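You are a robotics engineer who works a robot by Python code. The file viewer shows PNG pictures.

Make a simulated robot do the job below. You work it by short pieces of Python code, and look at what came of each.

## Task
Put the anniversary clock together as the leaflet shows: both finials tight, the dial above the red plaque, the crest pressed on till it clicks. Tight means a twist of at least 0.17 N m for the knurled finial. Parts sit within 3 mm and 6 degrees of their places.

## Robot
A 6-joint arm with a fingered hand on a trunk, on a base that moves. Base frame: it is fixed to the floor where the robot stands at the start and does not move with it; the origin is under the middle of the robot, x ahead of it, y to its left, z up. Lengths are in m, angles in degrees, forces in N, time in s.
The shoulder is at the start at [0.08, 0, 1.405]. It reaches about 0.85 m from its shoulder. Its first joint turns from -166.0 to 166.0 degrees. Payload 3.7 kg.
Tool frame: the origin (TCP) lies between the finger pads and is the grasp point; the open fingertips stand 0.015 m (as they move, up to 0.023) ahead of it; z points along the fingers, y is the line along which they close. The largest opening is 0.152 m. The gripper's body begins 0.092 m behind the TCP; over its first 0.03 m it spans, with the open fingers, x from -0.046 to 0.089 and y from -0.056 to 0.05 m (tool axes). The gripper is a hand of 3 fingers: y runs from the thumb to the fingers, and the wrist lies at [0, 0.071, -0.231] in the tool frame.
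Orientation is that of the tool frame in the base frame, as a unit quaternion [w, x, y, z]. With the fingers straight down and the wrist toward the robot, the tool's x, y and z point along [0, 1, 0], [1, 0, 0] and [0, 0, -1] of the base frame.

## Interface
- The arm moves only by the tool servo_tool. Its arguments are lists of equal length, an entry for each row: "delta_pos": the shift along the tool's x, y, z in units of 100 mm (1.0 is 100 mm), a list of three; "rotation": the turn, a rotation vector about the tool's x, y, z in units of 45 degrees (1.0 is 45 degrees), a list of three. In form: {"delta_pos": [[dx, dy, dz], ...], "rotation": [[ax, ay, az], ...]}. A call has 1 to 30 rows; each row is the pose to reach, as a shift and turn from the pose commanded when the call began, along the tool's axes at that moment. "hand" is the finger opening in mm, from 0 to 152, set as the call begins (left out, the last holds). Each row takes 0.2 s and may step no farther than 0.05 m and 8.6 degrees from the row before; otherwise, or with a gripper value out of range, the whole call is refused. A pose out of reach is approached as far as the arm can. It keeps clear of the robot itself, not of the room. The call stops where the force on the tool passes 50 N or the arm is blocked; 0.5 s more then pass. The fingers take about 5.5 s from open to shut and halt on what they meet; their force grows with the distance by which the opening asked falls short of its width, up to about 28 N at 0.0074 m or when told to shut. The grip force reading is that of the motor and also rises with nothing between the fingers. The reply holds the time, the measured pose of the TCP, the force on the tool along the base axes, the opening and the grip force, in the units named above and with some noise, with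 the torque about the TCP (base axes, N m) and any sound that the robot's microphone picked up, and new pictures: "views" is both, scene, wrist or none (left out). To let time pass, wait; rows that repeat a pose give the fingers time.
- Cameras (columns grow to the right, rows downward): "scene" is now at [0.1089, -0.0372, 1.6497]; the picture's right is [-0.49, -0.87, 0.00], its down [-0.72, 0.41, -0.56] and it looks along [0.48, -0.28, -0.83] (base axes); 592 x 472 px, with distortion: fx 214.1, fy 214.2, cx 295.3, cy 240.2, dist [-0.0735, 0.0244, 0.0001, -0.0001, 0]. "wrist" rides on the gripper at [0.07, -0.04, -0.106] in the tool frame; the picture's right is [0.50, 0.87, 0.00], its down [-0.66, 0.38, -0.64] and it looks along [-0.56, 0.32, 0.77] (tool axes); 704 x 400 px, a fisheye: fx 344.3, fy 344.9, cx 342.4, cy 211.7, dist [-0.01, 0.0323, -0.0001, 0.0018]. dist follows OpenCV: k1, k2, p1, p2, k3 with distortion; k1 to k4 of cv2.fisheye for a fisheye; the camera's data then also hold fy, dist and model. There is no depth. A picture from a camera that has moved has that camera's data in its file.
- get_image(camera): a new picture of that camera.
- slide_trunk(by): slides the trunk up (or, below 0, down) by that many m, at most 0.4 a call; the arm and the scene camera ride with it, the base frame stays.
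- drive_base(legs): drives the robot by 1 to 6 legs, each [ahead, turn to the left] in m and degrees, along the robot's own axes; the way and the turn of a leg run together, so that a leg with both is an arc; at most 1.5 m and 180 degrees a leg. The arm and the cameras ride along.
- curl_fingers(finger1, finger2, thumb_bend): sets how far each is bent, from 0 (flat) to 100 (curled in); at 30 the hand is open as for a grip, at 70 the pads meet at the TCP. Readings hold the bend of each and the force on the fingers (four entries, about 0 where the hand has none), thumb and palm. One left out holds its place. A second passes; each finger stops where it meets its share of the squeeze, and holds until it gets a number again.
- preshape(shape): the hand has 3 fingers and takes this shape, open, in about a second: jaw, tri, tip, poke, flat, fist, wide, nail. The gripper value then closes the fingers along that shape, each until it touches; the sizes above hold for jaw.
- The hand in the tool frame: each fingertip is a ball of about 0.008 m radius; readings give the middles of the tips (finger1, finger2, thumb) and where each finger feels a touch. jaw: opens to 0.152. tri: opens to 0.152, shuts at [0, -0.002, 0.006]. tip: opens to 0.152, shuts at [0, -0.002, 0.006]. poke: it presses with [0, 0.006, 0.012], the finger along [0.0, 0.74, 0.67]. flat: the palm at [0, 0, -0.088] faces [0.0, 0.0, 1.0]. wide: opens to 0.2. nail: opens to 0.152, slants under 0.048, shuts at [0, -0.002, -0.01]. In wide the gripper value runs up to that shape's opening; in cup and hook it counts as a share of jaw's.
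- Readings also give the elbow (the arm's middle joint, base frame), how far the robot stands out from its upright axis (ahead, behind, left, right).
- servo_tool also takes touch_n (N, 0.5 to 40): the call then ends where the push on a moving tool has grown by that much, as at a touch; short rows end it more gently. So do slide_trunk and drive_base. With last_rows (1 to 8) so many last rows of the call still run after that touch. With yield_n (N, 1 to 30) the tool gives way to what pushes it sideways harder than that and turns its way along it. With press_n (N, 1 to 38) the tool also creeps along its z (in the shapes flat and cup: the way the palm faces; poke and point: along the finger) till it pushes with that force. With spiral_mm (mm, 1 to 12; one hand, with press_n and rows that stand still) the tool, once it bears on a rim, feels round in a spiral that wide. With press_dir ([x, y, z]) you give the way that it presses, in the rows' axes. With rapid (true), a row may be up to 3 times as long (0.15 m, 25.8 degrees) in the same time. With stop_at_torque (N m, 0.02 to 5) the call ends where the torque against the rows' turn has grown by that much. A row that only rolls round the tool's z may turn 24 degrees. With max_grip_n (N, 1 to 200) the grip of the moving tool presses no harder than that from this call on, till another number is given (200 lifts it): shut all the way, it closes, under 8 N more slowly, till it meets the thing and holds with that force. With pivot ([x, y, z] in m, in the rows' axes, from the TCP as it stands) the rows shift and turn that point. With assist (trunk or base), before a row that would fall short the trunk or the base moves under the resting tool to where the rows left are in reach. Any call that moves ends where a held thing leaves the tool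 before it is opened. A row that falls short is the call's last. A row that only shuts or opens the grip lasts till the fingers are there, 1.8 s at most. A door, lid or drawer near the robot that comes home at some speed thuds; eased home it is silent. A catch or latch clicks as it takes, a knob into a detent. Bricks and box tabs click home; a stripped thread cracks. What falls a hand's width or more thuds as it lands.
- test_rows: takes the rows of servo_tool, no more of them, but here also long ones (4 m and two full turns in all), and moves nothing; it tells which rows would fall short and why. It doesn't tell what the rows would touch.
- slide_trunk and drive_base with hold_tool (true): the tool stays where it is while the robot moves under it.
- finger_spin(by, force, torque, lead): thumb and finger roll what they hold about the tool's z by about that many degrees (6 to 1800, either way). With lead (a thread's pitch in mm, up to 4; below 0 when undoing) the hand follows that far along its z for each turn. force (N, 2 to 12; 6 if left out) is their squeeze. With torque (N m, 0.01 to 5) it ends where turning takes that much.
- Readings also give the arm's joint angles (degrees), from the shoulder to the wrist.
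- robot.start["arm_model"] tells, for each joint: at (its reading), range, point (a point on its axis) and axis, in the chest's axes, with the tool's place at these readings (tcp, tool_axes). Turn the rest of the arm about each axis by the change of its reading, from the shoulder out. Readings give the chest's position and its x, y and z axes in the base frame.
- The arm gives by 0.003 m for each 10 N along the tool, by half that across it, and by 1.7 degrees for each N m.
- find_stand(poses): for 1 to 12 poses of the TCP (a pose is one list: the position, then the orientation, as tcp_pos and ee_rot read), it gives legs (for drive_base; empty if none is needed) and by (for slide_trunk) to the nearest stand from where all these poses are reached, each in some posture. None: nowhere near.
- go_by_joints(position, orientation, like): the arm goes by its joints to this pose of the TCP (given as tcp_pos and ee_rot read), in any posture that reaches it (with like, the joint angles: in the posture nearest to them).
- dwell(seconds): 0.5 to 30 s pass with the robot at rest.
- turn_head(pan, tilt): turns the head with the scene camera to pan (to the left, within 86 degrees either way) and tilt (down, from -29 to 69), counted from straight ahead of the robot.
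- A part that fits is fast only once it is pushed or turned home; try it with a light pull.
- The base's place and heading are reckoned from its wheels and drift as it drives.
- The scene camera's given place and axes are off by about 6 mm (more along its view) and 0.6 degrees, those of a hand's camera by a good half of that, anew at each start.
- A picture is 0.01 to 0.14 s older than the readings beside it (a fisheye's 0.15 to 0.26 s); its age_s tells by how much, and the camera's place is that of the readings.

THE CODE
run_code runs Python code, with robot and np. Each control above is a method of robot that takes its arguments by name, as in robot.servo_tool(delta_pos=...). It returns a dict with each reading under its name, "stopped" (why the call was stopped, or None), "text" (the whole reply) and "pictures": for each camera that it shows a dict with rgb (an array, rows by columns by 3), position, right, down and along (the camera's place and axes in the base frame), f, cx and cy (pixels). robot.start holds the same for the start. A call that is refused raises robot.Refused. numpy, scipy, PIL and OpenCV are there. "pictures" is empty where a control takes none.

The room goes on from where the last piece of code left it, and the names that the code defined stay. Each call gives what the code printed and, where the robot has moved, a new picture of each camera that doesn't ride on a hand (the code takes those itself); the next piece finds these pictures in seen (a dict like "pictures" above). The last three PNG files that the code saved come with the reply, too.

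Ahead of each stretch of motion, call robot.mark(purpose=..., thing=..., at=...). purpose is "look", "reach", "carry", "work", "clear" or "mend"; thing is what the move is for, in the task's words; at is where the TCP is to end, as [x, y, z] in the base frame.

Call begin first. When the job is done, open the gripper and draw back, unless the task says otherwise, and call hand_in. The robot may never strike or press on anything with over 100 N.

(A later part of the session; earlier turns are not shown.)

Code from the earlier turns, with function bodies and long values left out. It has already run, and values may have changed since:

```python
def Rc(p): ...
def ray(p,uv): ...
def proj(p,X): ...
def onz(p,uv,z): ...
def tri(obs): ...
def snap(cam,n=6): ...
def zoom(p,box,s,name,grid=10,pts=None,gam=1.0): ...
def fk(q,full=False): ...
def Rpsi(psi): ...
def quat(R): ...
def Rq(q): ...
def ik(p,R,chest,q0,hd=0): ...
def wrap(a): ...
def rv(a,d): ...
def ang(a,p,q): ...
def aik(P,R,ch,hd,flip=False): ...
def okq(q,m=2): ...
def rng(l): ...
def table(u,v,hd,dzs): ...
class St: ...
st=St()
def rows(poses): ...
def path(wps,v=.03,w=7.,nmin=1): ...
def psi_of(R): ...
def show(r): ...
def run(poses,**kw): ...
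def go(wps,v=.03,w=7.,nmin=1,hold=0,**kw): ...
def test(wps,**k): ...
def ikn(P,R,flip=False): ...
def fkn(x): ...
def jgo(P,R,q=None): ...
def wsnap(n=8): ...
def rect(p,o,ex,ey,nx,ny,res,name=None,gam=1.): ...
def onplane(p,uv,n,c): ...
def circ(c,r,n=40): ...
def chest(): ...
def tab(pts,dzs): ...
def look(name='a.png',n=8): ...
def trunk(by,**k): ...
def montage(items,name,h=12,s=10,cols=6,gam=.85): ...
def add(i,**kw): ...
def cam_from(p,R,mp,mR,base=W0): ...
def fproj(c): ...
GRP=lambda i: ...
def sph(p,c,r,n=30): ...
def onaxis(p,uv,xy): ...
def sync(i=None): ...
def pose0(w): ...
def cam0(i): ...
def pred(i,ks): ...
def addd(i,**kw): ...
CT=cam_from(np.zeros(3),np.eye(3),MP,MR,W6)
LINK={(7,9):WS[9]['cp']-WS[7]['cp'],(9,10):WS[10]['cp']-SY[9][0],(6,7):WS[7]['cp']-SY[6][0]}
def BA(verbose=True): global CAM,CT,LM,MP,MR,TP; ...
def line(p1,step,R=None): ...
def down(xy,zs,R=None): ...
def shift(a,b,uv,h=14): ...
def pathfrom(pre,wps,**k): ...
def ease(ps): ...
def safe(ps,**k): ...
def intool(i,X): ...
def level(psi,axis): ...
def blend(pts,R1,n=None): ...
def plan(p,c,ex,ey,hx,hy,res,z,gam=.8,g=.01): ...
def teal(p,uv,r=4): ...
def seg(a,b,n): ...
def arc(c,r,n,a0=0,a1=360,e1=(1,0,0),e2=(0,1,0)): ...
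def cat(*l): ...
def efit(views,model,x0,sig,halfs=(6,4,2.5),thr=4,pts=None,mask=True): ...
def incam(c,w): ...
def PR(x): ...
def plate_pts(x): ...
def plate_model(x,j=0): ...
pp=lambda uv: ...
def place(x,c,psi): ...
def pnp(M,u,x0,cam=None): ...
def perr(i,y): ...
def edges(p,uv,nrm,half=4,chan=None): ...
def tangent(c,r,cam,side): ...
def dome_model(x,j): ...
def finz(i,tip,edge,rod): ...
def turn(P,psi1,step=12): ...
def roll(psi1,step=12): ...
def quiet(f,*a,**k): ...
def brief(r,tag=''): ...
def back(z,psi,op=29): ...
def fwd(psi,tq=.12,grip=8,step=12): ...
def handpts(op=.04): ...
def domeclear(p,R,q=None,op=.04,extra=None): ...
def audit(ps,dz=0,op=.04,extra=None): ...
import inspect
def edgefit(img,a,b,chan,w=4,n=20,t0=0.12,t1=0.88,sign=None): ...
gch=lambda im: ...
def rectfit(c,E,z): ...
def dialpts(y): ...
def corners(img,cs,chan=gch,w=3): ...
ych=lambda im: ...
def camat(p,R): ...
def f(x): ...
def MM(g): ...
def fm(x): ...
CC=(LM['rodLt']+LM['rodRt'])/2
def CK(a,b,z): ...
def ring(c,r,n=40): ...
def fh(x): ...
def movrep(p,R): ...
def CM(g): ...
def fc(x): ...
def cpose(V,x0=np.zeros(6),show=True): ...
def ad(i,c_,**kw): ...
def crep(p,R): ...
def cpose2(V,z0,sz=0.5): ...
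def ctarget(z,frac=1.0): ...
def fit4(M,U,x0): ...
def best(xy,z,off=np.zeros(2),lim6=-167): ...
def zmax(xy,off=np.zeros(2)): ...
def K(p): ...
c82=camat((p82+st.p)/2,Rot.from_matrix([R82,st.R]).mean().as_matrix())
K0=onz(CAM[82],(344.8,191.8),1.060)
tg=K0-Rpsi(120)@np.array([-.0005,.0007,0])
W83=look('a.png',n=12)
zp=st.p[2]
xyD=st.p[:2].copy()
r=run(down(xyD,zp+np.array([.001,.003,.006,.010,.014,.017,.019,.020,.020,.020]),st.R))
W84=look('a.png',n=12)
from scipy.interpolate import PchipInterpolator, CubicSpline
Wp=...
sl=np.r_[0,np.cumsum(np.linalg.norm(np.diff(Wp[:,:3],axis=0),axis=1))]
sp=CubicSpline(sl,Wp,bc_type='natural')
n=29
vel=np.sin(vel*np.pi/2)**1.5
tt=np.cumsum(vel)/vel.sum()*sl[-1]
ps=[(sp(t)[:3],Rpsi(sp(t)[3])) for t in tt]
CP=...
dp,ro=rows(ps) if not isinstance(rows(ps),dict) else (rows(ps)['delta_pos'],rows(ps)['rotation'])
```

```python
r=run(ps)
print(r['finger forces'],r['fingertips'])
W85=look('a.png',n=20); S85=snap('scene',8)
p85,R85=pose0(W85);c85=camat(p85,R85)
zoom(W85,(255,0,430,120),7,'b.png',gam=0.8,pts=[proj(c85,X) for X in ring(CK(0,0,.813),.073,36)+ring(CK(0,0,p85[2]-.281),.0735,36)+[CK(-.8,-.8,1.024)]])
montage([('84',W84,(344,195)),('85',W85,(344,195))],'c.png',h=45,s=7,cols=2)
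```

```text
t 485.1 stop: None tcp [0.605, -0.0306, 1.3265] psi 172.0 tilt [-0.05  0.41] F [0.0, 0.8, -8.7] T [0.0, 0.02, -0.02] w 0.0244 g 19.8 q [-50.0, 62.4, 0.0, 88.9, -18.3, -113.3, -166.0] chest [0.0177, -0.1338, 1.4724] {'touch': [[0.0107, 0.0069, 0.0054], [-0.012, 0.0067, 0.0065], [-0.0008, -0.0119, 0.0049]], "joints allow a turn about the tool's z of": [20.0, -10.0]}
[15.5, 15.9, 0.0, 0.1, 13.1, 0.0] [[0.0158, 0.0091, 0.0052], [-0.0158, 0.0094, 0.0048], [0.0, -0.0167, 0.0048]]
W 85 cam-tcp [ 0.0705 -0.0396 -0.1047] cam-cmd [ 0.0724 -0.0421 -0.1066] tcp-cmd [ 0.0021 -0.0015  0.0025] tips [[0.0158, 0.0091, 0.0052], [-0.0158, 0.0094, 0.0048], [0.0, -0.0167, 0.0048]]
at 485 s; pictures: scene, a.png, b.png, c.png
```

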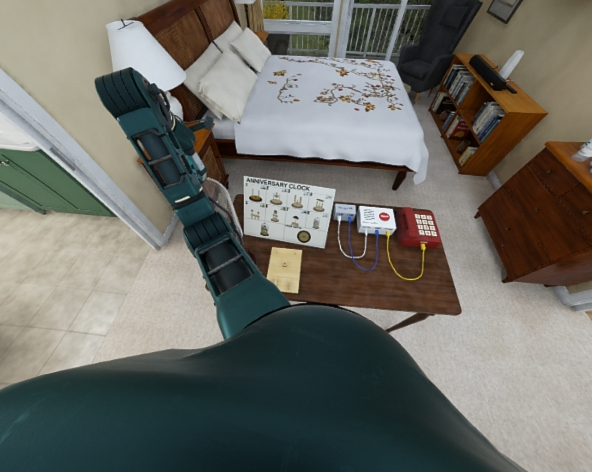

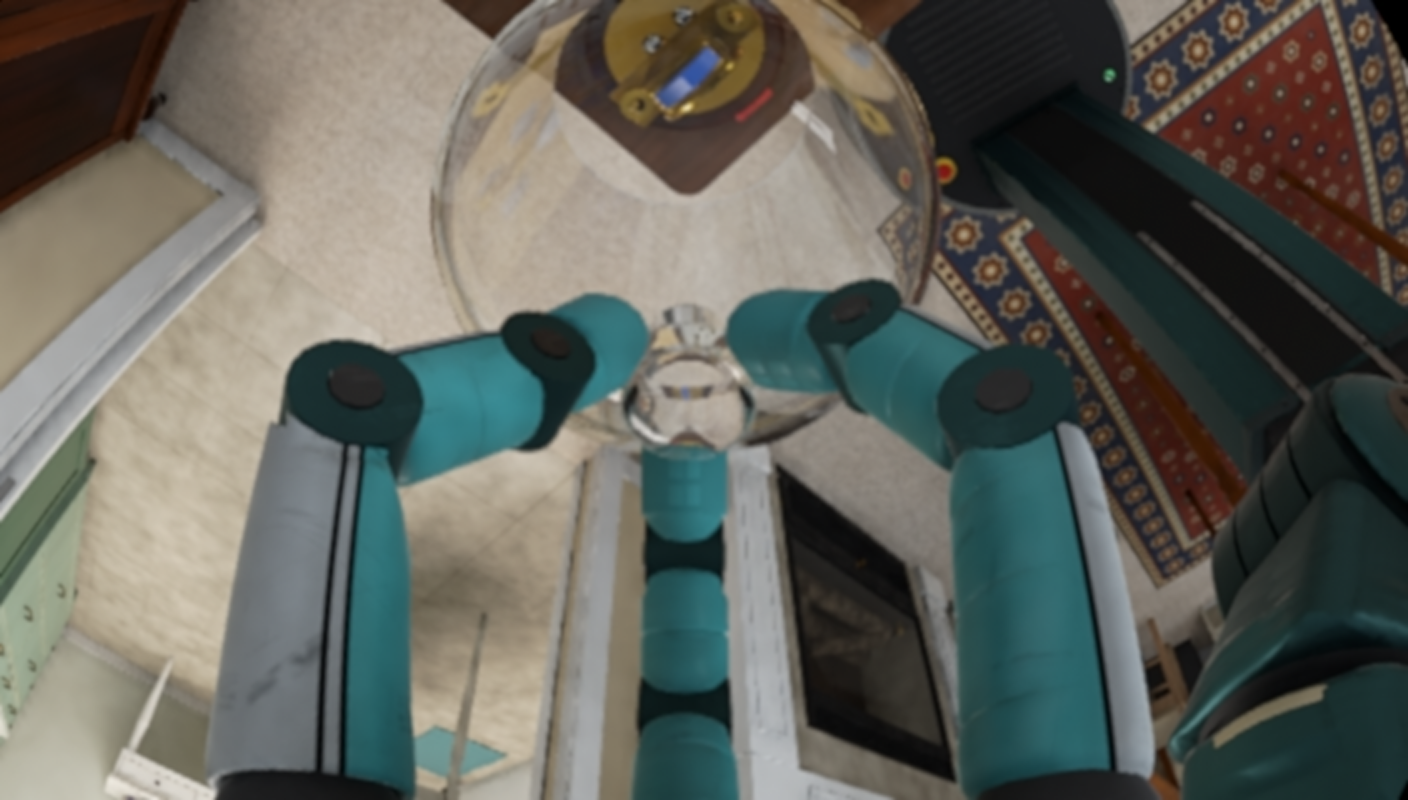

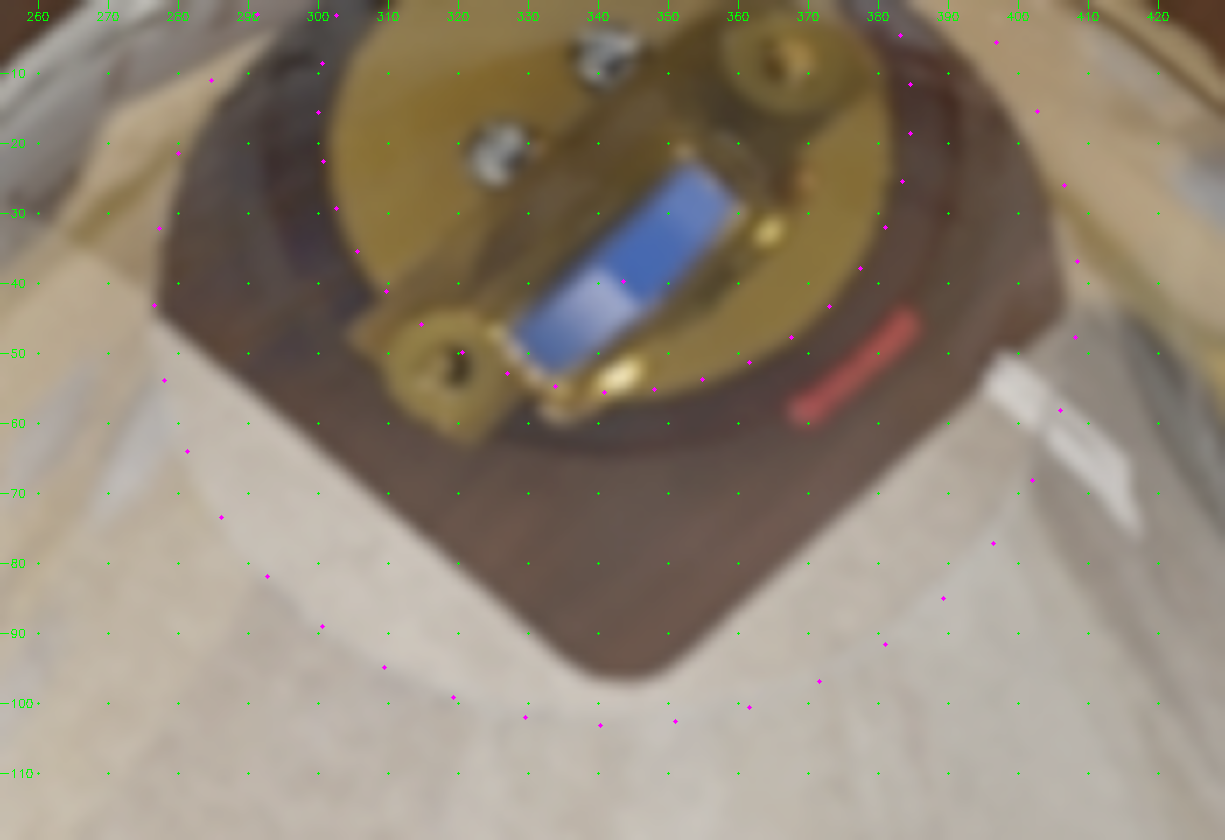

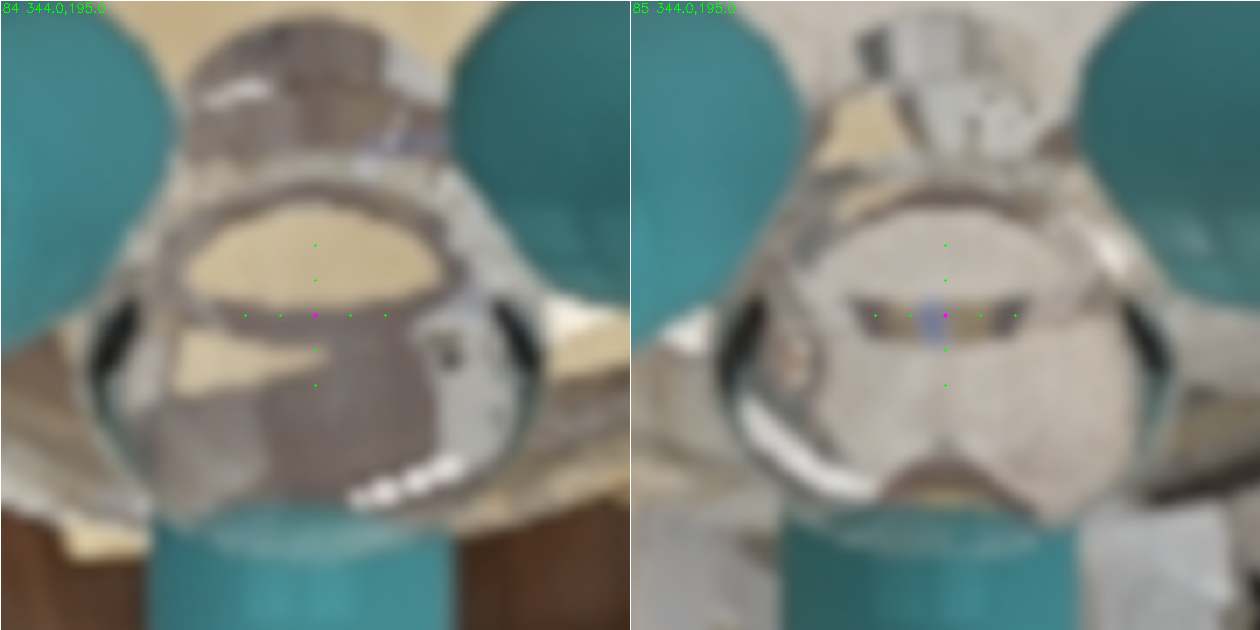

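```python
def sm(z0,z1,n):
    t=np.arange(1,n+1)/n; return z0+(z1-z0)*(0.5-0.5*np.cos(np.pi*t))
r=safe(down(st.p[:2].copy(),list(sm(st.p[2],1.213,12))+[1.213],st.R))
print(r['finger forces'])
W86=look('a.png',n=20)
p86,R86=pose0(W86);c86=camat(p86,R86)
zoom(W86,(255,0,430,120),8,'b.png',gam=0.8,pts=[proj(c86,X) for X in ring(CK(0,0,.813),.073,36)+ring(CK(0,0,p86[2]-.281),.0735,36)+[CK(a,b,.919) for a in(19,-19) for b in(63,-63)]])
```

```text
t 488.2 stop: None tcp [0.6035, -0.0298, 1.2169] psi 172.0 tilt [-0.05  0.41] F [0.3, 0.7, -7.8] T [0.01, -0.04, 0.0] w 0.0244 g 20.1 q [-50.1, 48.2, 0.0, 91.2, -17.2, -102.0, -162.1] chest [0.0177, -0.1338, 1.4724] {'touch': [[0.0107, 0.0056, 0.0051], [-0.0114, 0.0063, 0.0055], [-0.0011, -0.0117, 0.0047]], "joints allow a turn about the tool's z of": [50.0, -10.0]}
[15.3, 15.9, 0.0, 0.0, 13.1, 0.0]
W 86 cam-tcp [ 0.0706 -0.0408 -0.1042] cam-cmd [ 0.0719 -0.0416 -0.1075] tcp-cmd [ 0.0006 -0.0007  0.0039] tips [[0.0158, 0.0091, 0.0052], [-0.0158, 0.0094, 0.0048], [0.0, -0.0167, 0.0048]]
at 488 s; pictures: scene, a.png, b.png
```

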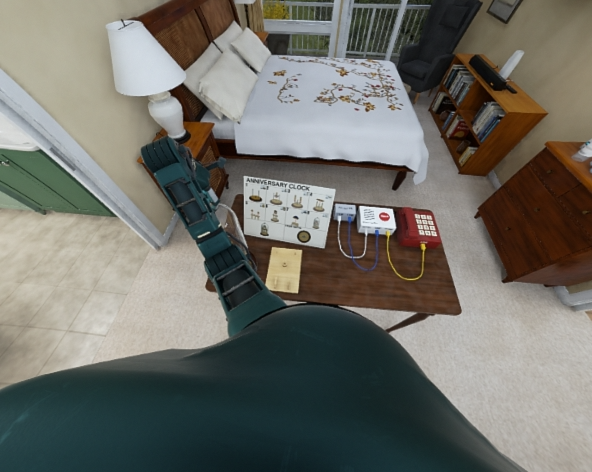

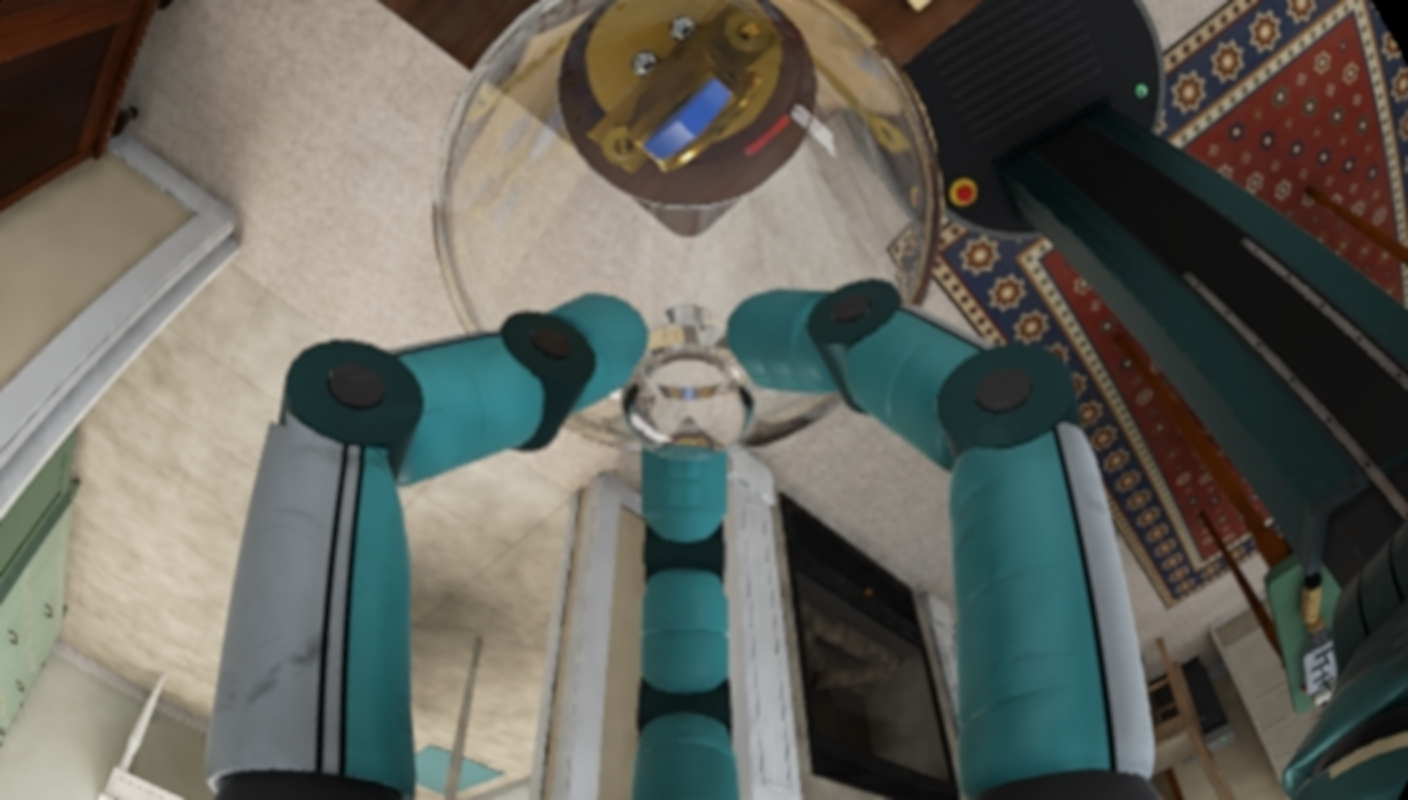

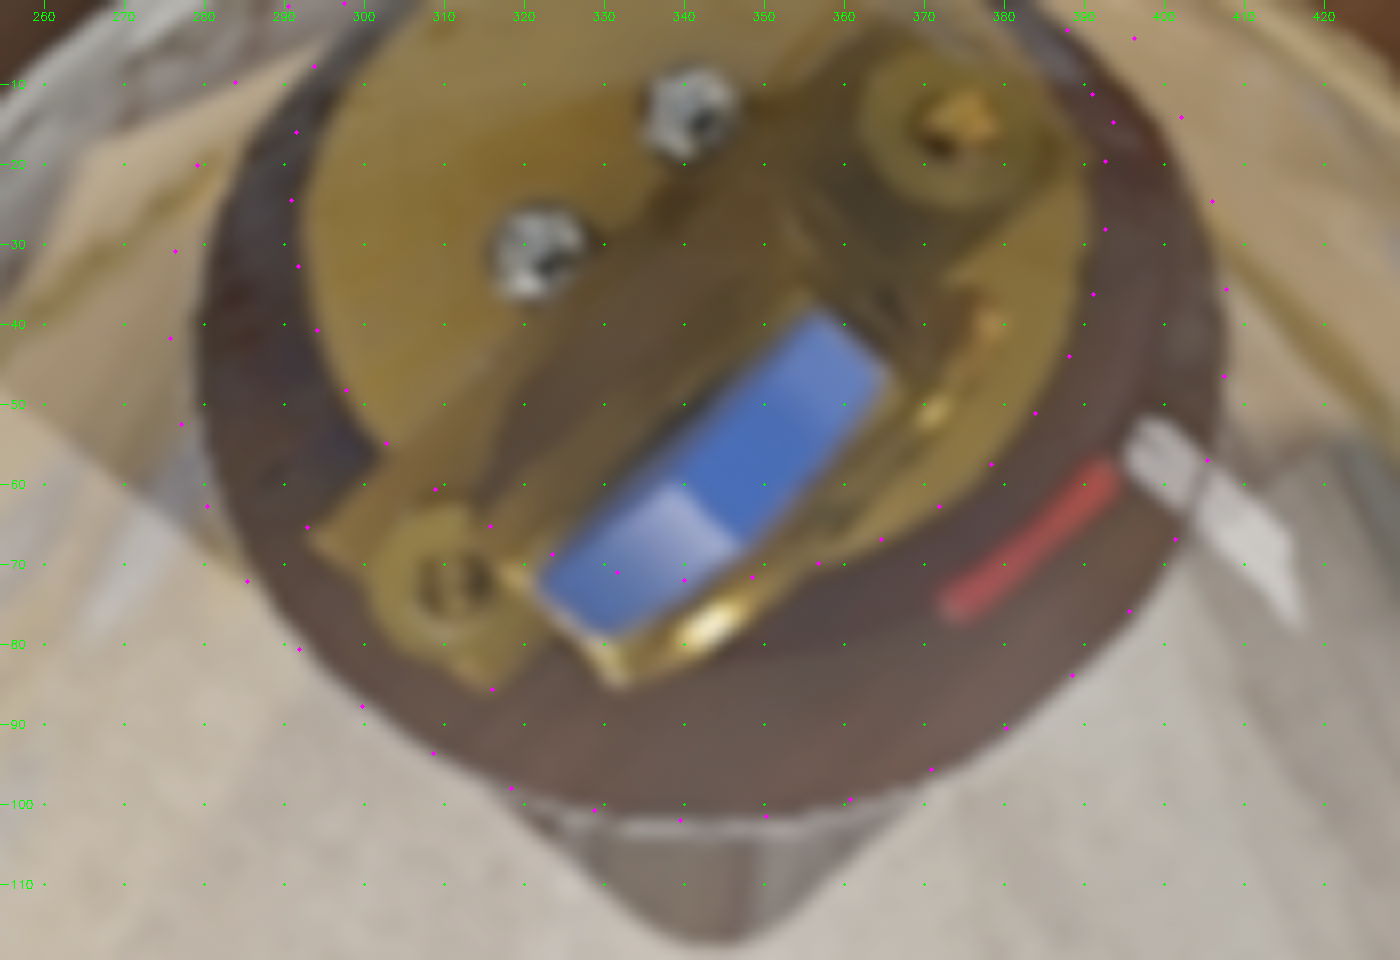

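```python
rt=st.R@CT['right'];rt[2]=0;rt/=np.linalg.norm(rt); dn=np.array([rt[1],-rt[0],0]); 
if dn@(st.R@CT['down'])<0: dn=-dn
p0=st.p.copy(); zs=sm(p0[2],1.103,14)
ps=[(np.array([*(p0-rt*0.001*(p0[2]-z)/(p0[2]-1.103))[:2],z]),st.R.copy()) for z in zs]; ps+=ps[-1:]*2
r=safe(ps)
print(r['finger forces'])
W87=look('a.png',n=20)
p87,R87=pose0(W87);c87=camat(p87,R87)
zoom(W87,(255,0,430,120),8,'b.png',gam=0.8,pts=[proj(c87,X) for X in ring(CK(0,0,.813),.073,18)])
```

```text
t 491.9 stop: None tcp [0.6061, -0.0292, 1.1039] psi 172.0 tilt [-0.05  0.41] F [0.2, -0.1, -8.6] T [0.01, -0.02, -0.04] w 0.0244 g 20.1 q [-50.1, 37.8, 0.0, 84.9, -16.8, -86.2, -157.3] chest [0.0177, -0.1337, 1.4724] {'mean force': [0.43, -0.09, -8.42], 'touch': [[0.011, 0.007, 0.0053], [-0.0113, 0.0072, 0.0062], [-0.0007, -0.0117, 0.0051]], "joints allow a turn about the tool's z of": [80.0, -10.0]}
[15.5, 16.3, 0.1, 0.0, 12.8, 0.0]
W 87 cam-tcp [ 0.0714 -0.0393 -0.106 ] cam-cmd [ 0.0723 -0.0417 -0.1063] tcp-cmd [ 0.0023 -0.0005  0.0009] tips [[0.0158, 0.0091, 0.0052], [-0.0158, 0.0094, 0.0048], [0.0, -0.0167, 0.0048]]
at 492 s; pictures: scene, a.png, b.png
```

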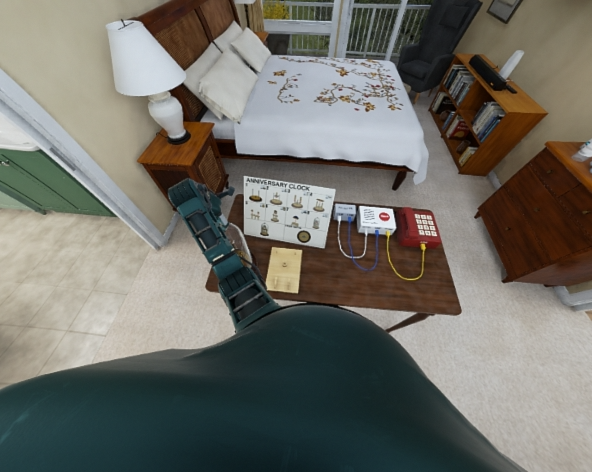

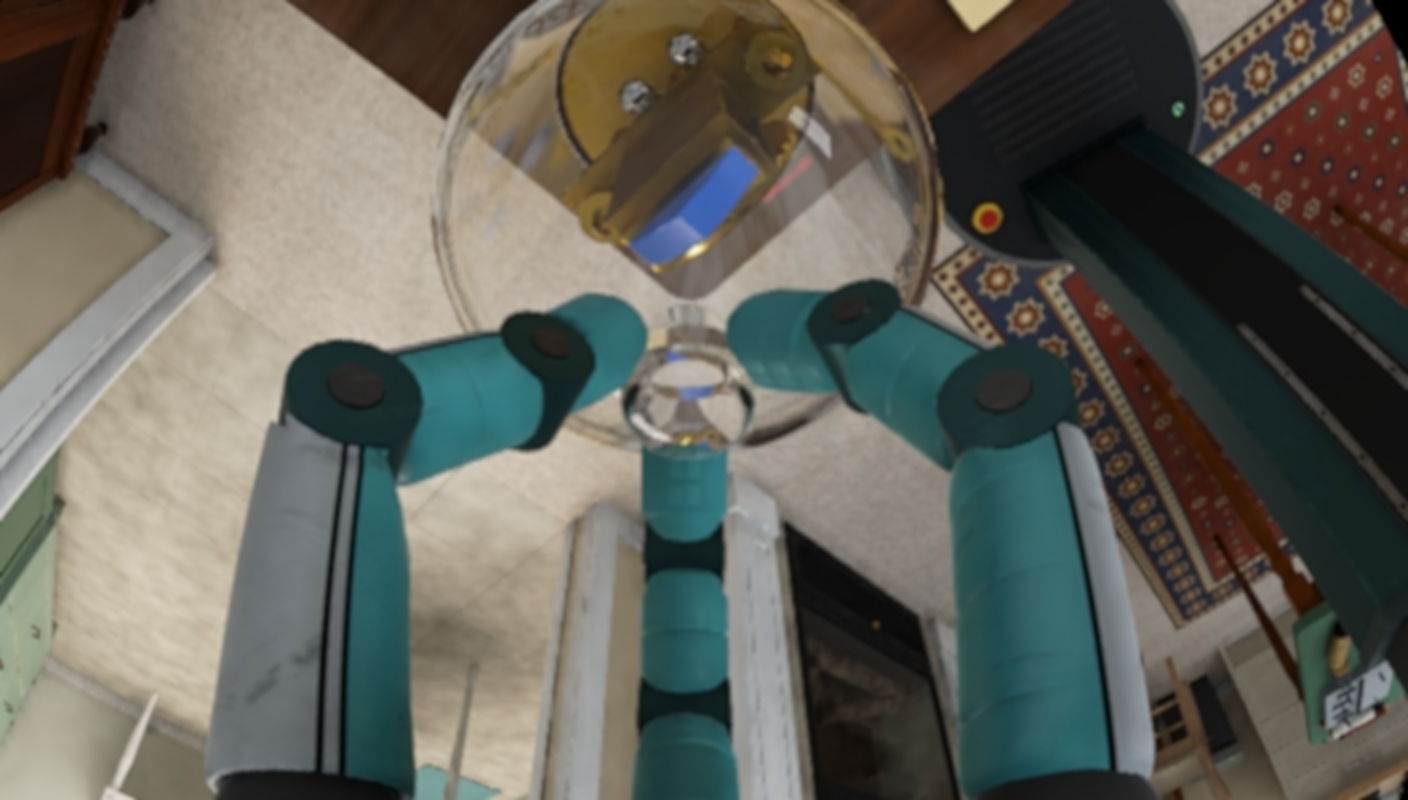

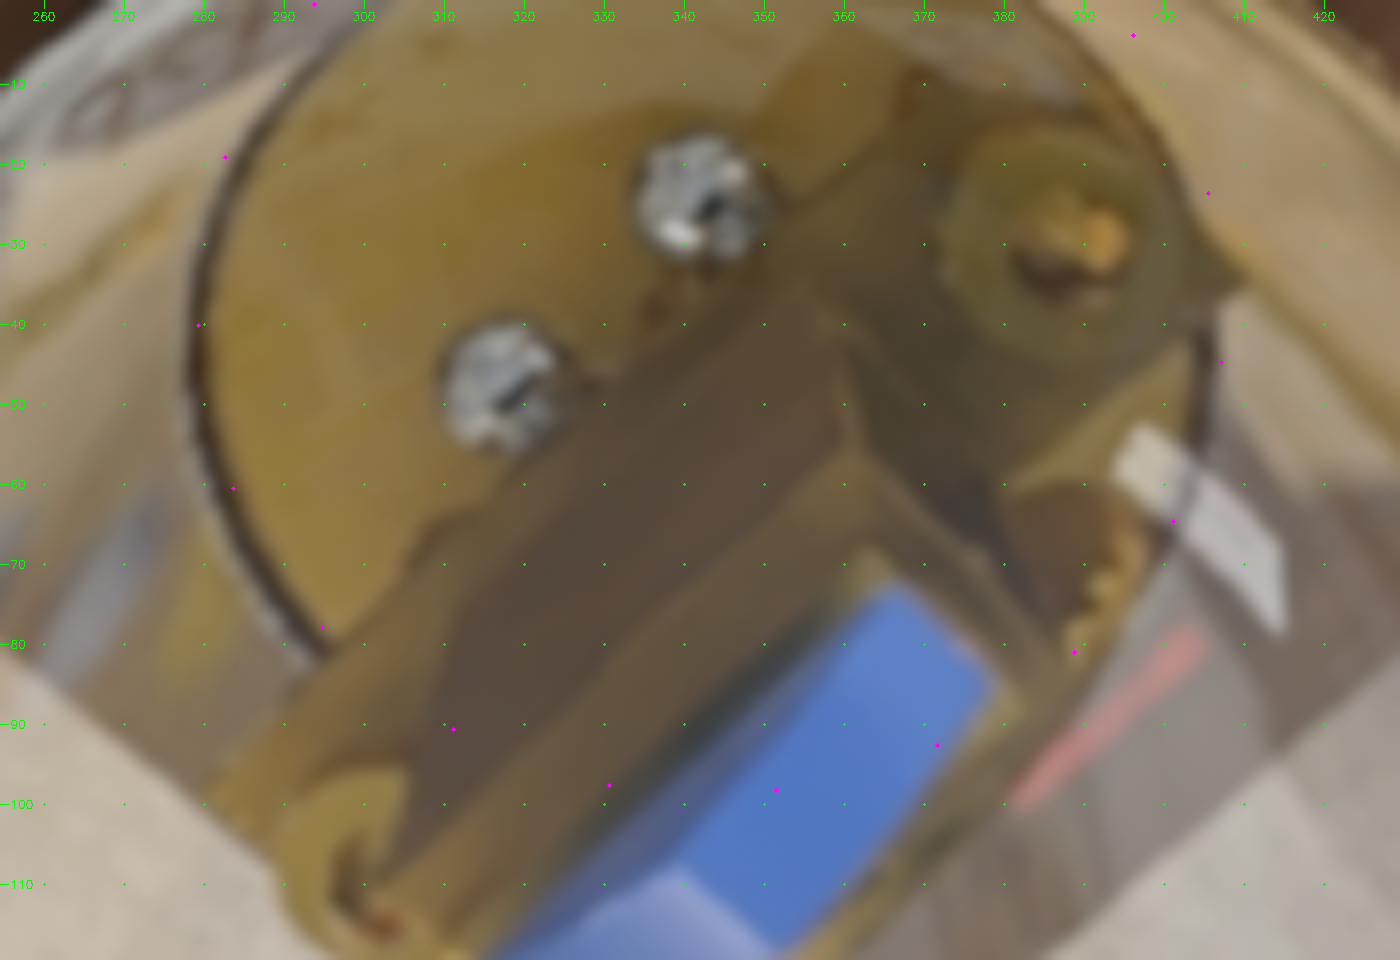

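```python
xyE=(st.p+dn*0.0005)[:2]; RE=st.R.copy()
zs=[1.101,1.099,1.097,1.0955,1.094,1.093,1.092,1.091,1.090,1.089,1.088,1.087,1.086,1.085,1.084,1.083,1.082,1.081]
r=run(down(xyE,zs,RE),touch_n=7)
print(r['finger forces'])
W88=look('a.png',n=20)
p88,R88=pose0(W88);c88=camat(p88,R88)
zoom(W88,(255,0,430,120),8,'b.png',gam=0.8)
montage([('85',W85,(344,195)),('88',W88,(344,195))],'c.png',h=45,s=7,cols=2)
```

```text
t 496.0 stop: None tcp [0.6027, -0.0282, 1.0848] psi 172.0 tilt [-0.05  0.41] F [-1.7, -0.1, -6.3] T [0.03, -0.03, -0.01] w 0.0248 g 20.6 q [-50.2, 36.5, 0.0, 82.8, -17.0, -82.8, -156.2] chest [0.016, -0.1334, 1.4729] {'touch': [[0.0102, 0.0072, 0.0052], [-0.0108, 0.0077, 0.006], [-0.002, -0.0114, 0.0054]], "joints allow a turn about the tool's z of": [100.0, -10.0]}
[16.2, 16.9, 0.0, 0.0, 13.0, 0.1]
W 88 cam-tcp [ 0.0706 -0.0424 -0.1059] cam-cmd [ 0.0714 -0.0416 -0.1091] tcp-cmd [-0.0009  0.0001  0.0038] tips [[0.0158, 0.0091, 0.0052], [-0.0158, 0.0094, 0.0048], [0.0, -0.0167, 0.0048]]
at 496 s; pictures: scene, a.png, b.png, c.png
```

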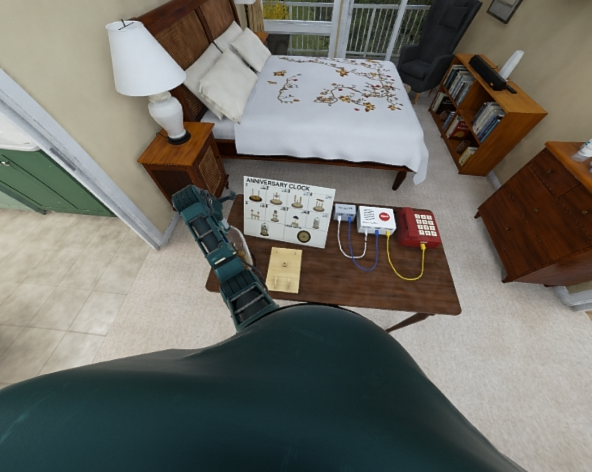

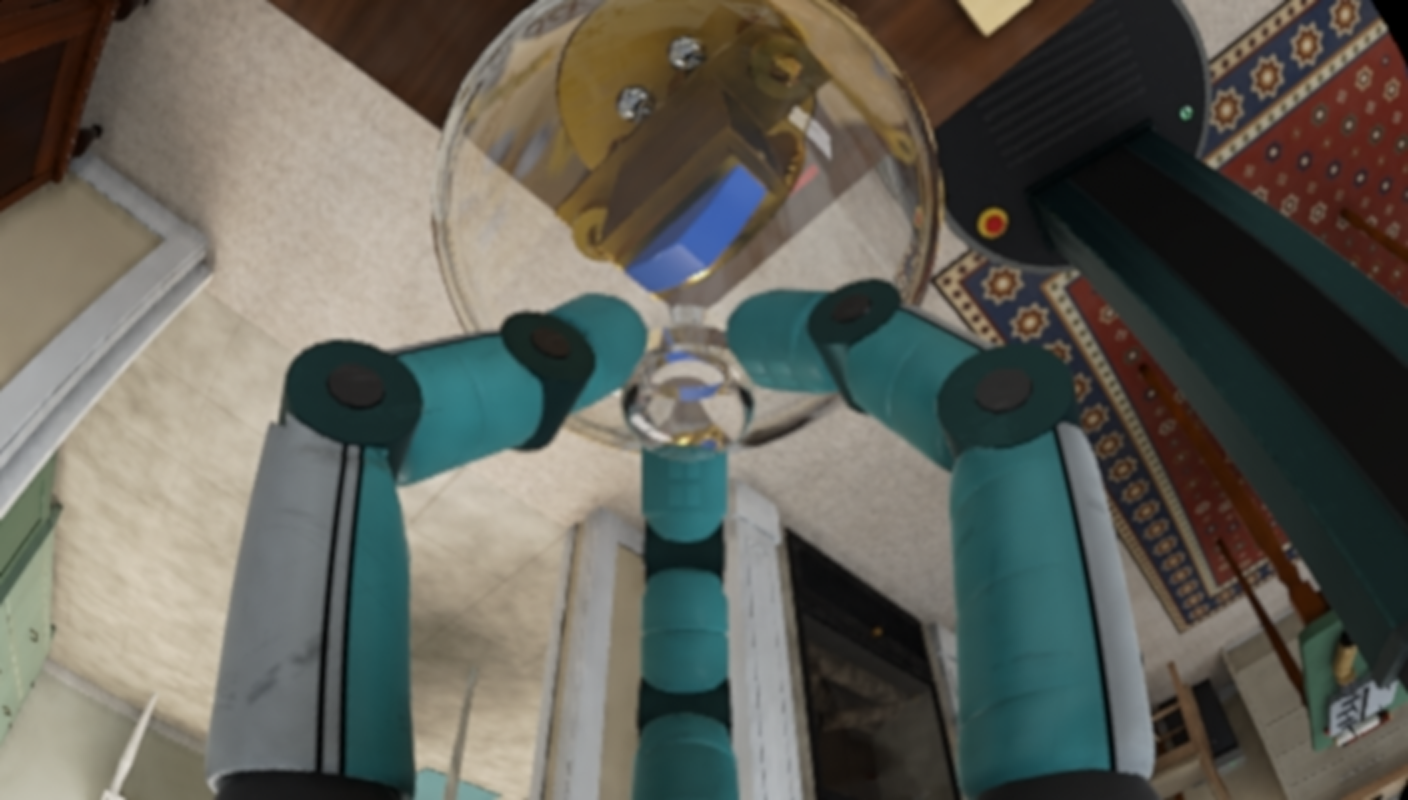

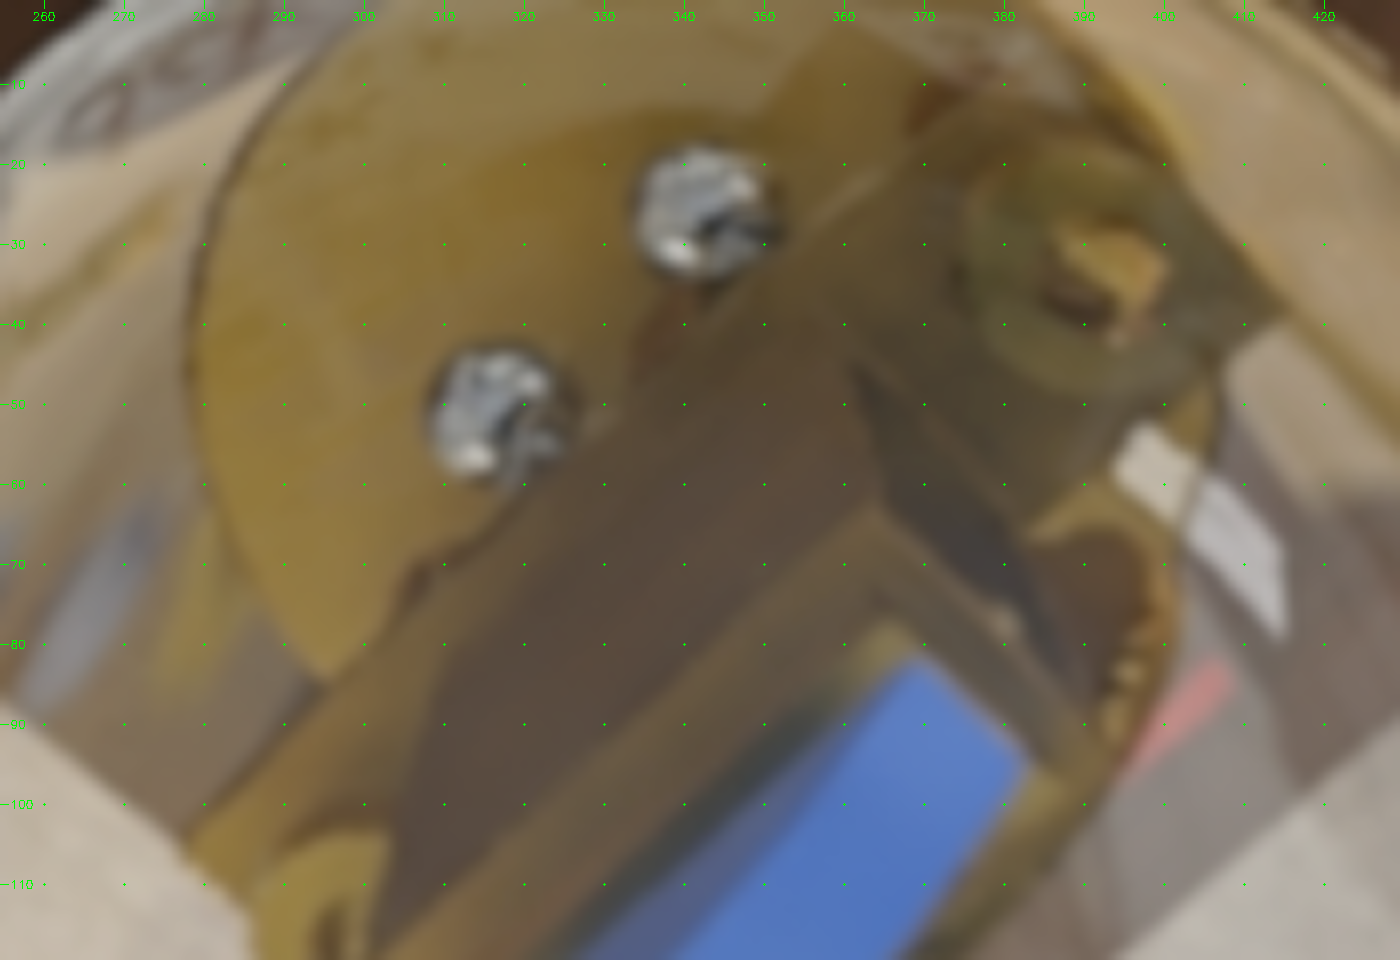

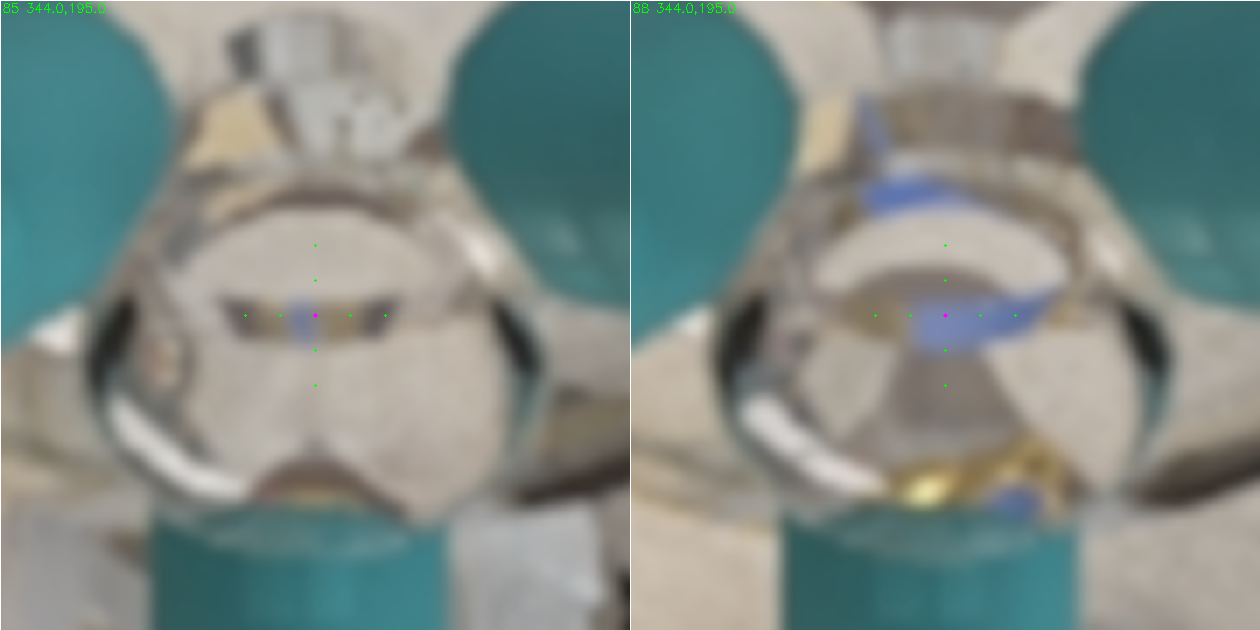

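```python
p0=st.p.copy()
ps=[(p0+np.array([-0.0007,0,-0.003])*t,RE) for t in (.3,.6,.85,1,1,1,1)]
r=run(ps,touch_n=9)
print(r['finger forces'])
W89=look('a.png',n=12)
zoom(W89,(255,0,430,120),8,'b.png',gam=0.8)
for uv in [(342,26),(317,51),(370,82),(495,17)]: print(uv,shift(W88,W89,uv,9))
```

```text
t 497.9 stop: None tcp [0.6023, -0.0283, 1.0844] psi 172.0 tilt [0.02 0.32] F [1.9, 1.0, 1.2] T [0.02, -0.05, -0.02] w 0.0249 g 20.3 q [-50.2, 36.4, 0.0, 82.9, -17.0, -82.7, -156.2] chest [0.0165, -0.1349, 1.472] {'mean force': [1.9, 1.0, 0.1], 'touch': [[0.0107, 0.0069, 0.0051], [-0.0109, 0.0071, 0.0046], [-0.0012, -0.0117, 0.0049]], "joints allow a turn about the tool's z of": [100.0, -10.0]}
[16.6, 18.5, 0.0, 0.0, 15.0, 0.1]
W 89 cam-tcp [ 0.0722 -0.0421 -0.105 ] cam-cmd [ 0.073  -0.0415 -0.111 ] tcp-cmd [-0.0006 -0.      0.0064] tips [[0.0158, 0.0091, 0.0052], [-0.0158, 0.0094, 0.0048], [0.0, -0.0167, 0.0048]]
(342, 26) (array([-0.17,  0.1 ]), 0.979)
(317, 51) (array([-0.18,  0.01]), 0.968)
(370, 82) (array([-0.3 ,  0.14]), 0.982)
(495, 17) (array([0.06, 0.2 ]), 0.999)
at 498 s; pictures: scene, a.png, b.png
```

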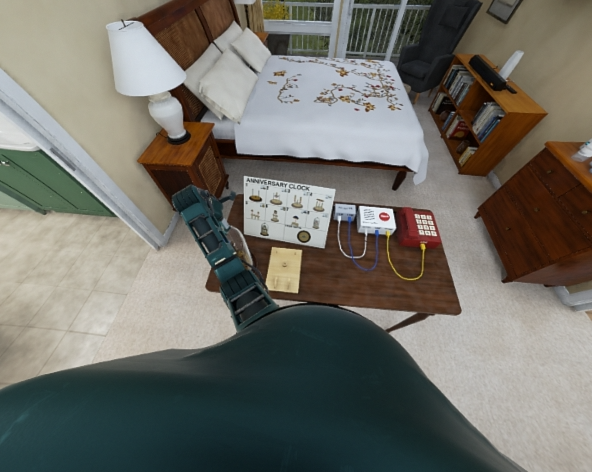

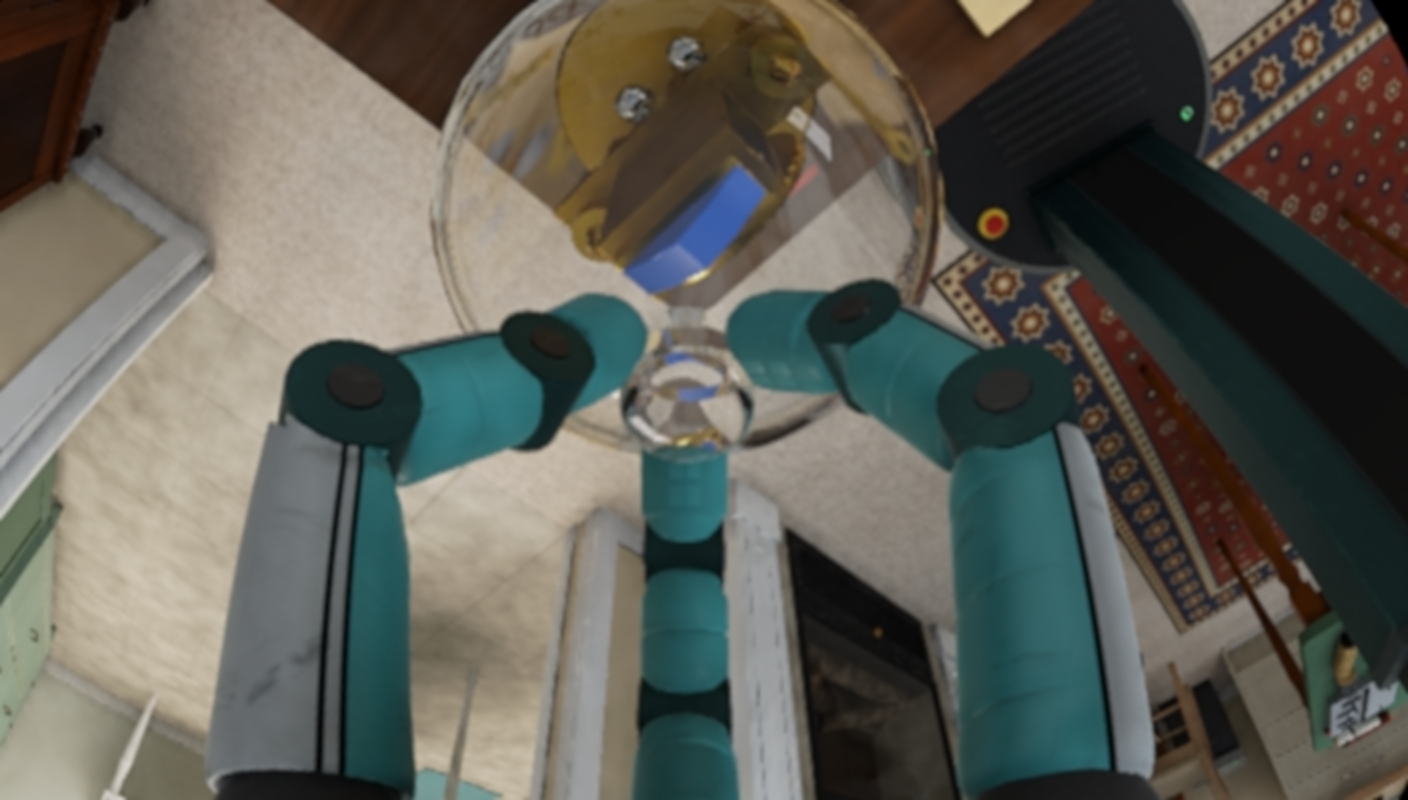

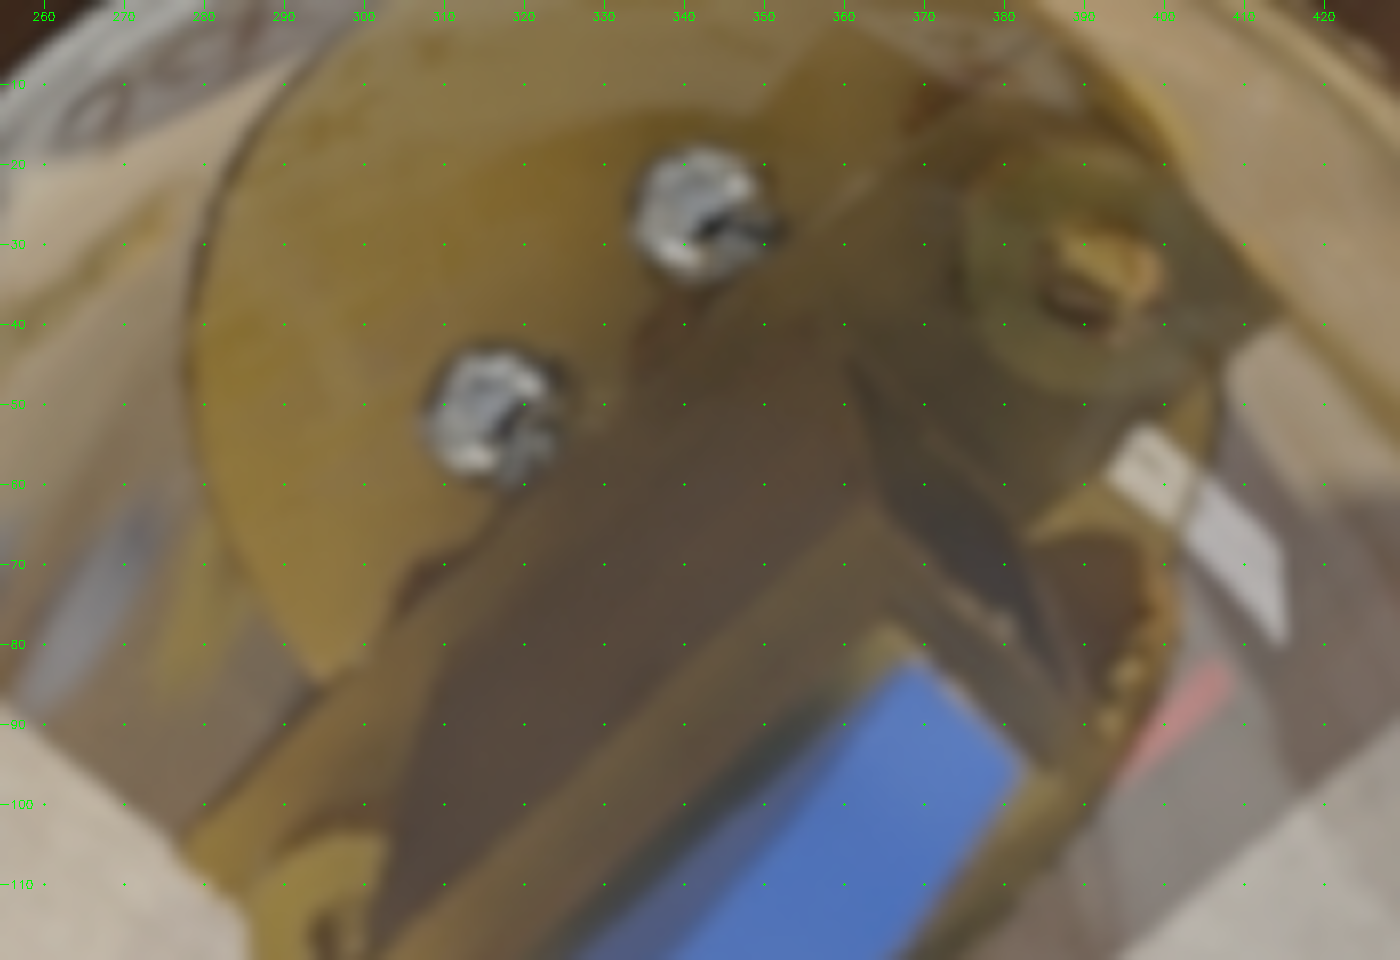

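```python
endp=np.array([0.45,-0.33,1.16])
robot.mark(purpose='clear',thing='glass dome',at=[float(x) for x in endp])
r=run([(st.p.copy(),st.R.copy())]*3,hand=56)
print(r['finger forces'],r['gripper_width'])
W90=look('a.png',n=8)
assert r['gripper_width']>0.036 and max(r['finger forces'])<1
r=safe(path([(np.array([st.p[0],st.p[1],1.15]),170)],v=0.015))
W91=look('b.png',n=16)
zoom(W91,(230,0,455,190),5,'c.png',gam=0.8)
```

```text
t 501.5 stop: None tcp [0.6022, -0.0286, 1.0845] psi 172.0 tilt [-0.05  0.41] F [0.0, 0.1, -0.6] T [0.0, -0.04, -0.01] w 0.0548 g 0.0 q [-50.1, 36.5, 0.0, 82.6, -16.9, -82.7, -156.2] chest [0.016, -0.1362, 1.4714] {'mean force': [0.27, 0.26, -0.8], "joints allow a turn about the tool's z of": [100.0, -10.0]}
[0.0, 0.0, 0.1, 0.0, 0.0, 0.0] 0.0548
W 90 cam-tcp [ 0.0721 -0.0421 -0.1051] cam-cmd [ 0.0733 -0.0416 -0.111 ] tcp-cmd [-0.0007 -0.0003  0.0065] tips [[0.031, 0.0179, 0.0063], [-0.0299, 0.0174, 0.0062], [-0.0001, -0.0354, 0.006]]
t 503.1 stop: None tcp [0.6031, -0.0282, 1.1528] psi 170.3 tilt [0.19 0.31] F [-0.2, -0.4, 0.2] T [-0.04, 0.0, -0.01] w 0.0548 g 0.1 q [-50.4, 42.0, 0.0, 88.0, -18.1, -93.3, -157.8] chest [0.016, -0.1362, 1.4714] {"joints allow a turn about the tool's z of": [60.0, -10.0]}
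W 91 cam-tcp [ 0.071  -0.0421 -0.1038] cam-cmd [ 0.0712 -0.0425 -0.1063] tcp-cmd [0.0002 0.0001 0.0028] tips [[0.031, 0.0179, 0.0063], [-0.0299, 0.0174, 0.0062], [-0.0001, -0.0354, 0.006]]
at 503 s; pictures: scene, a.png, b.png, c.png
```

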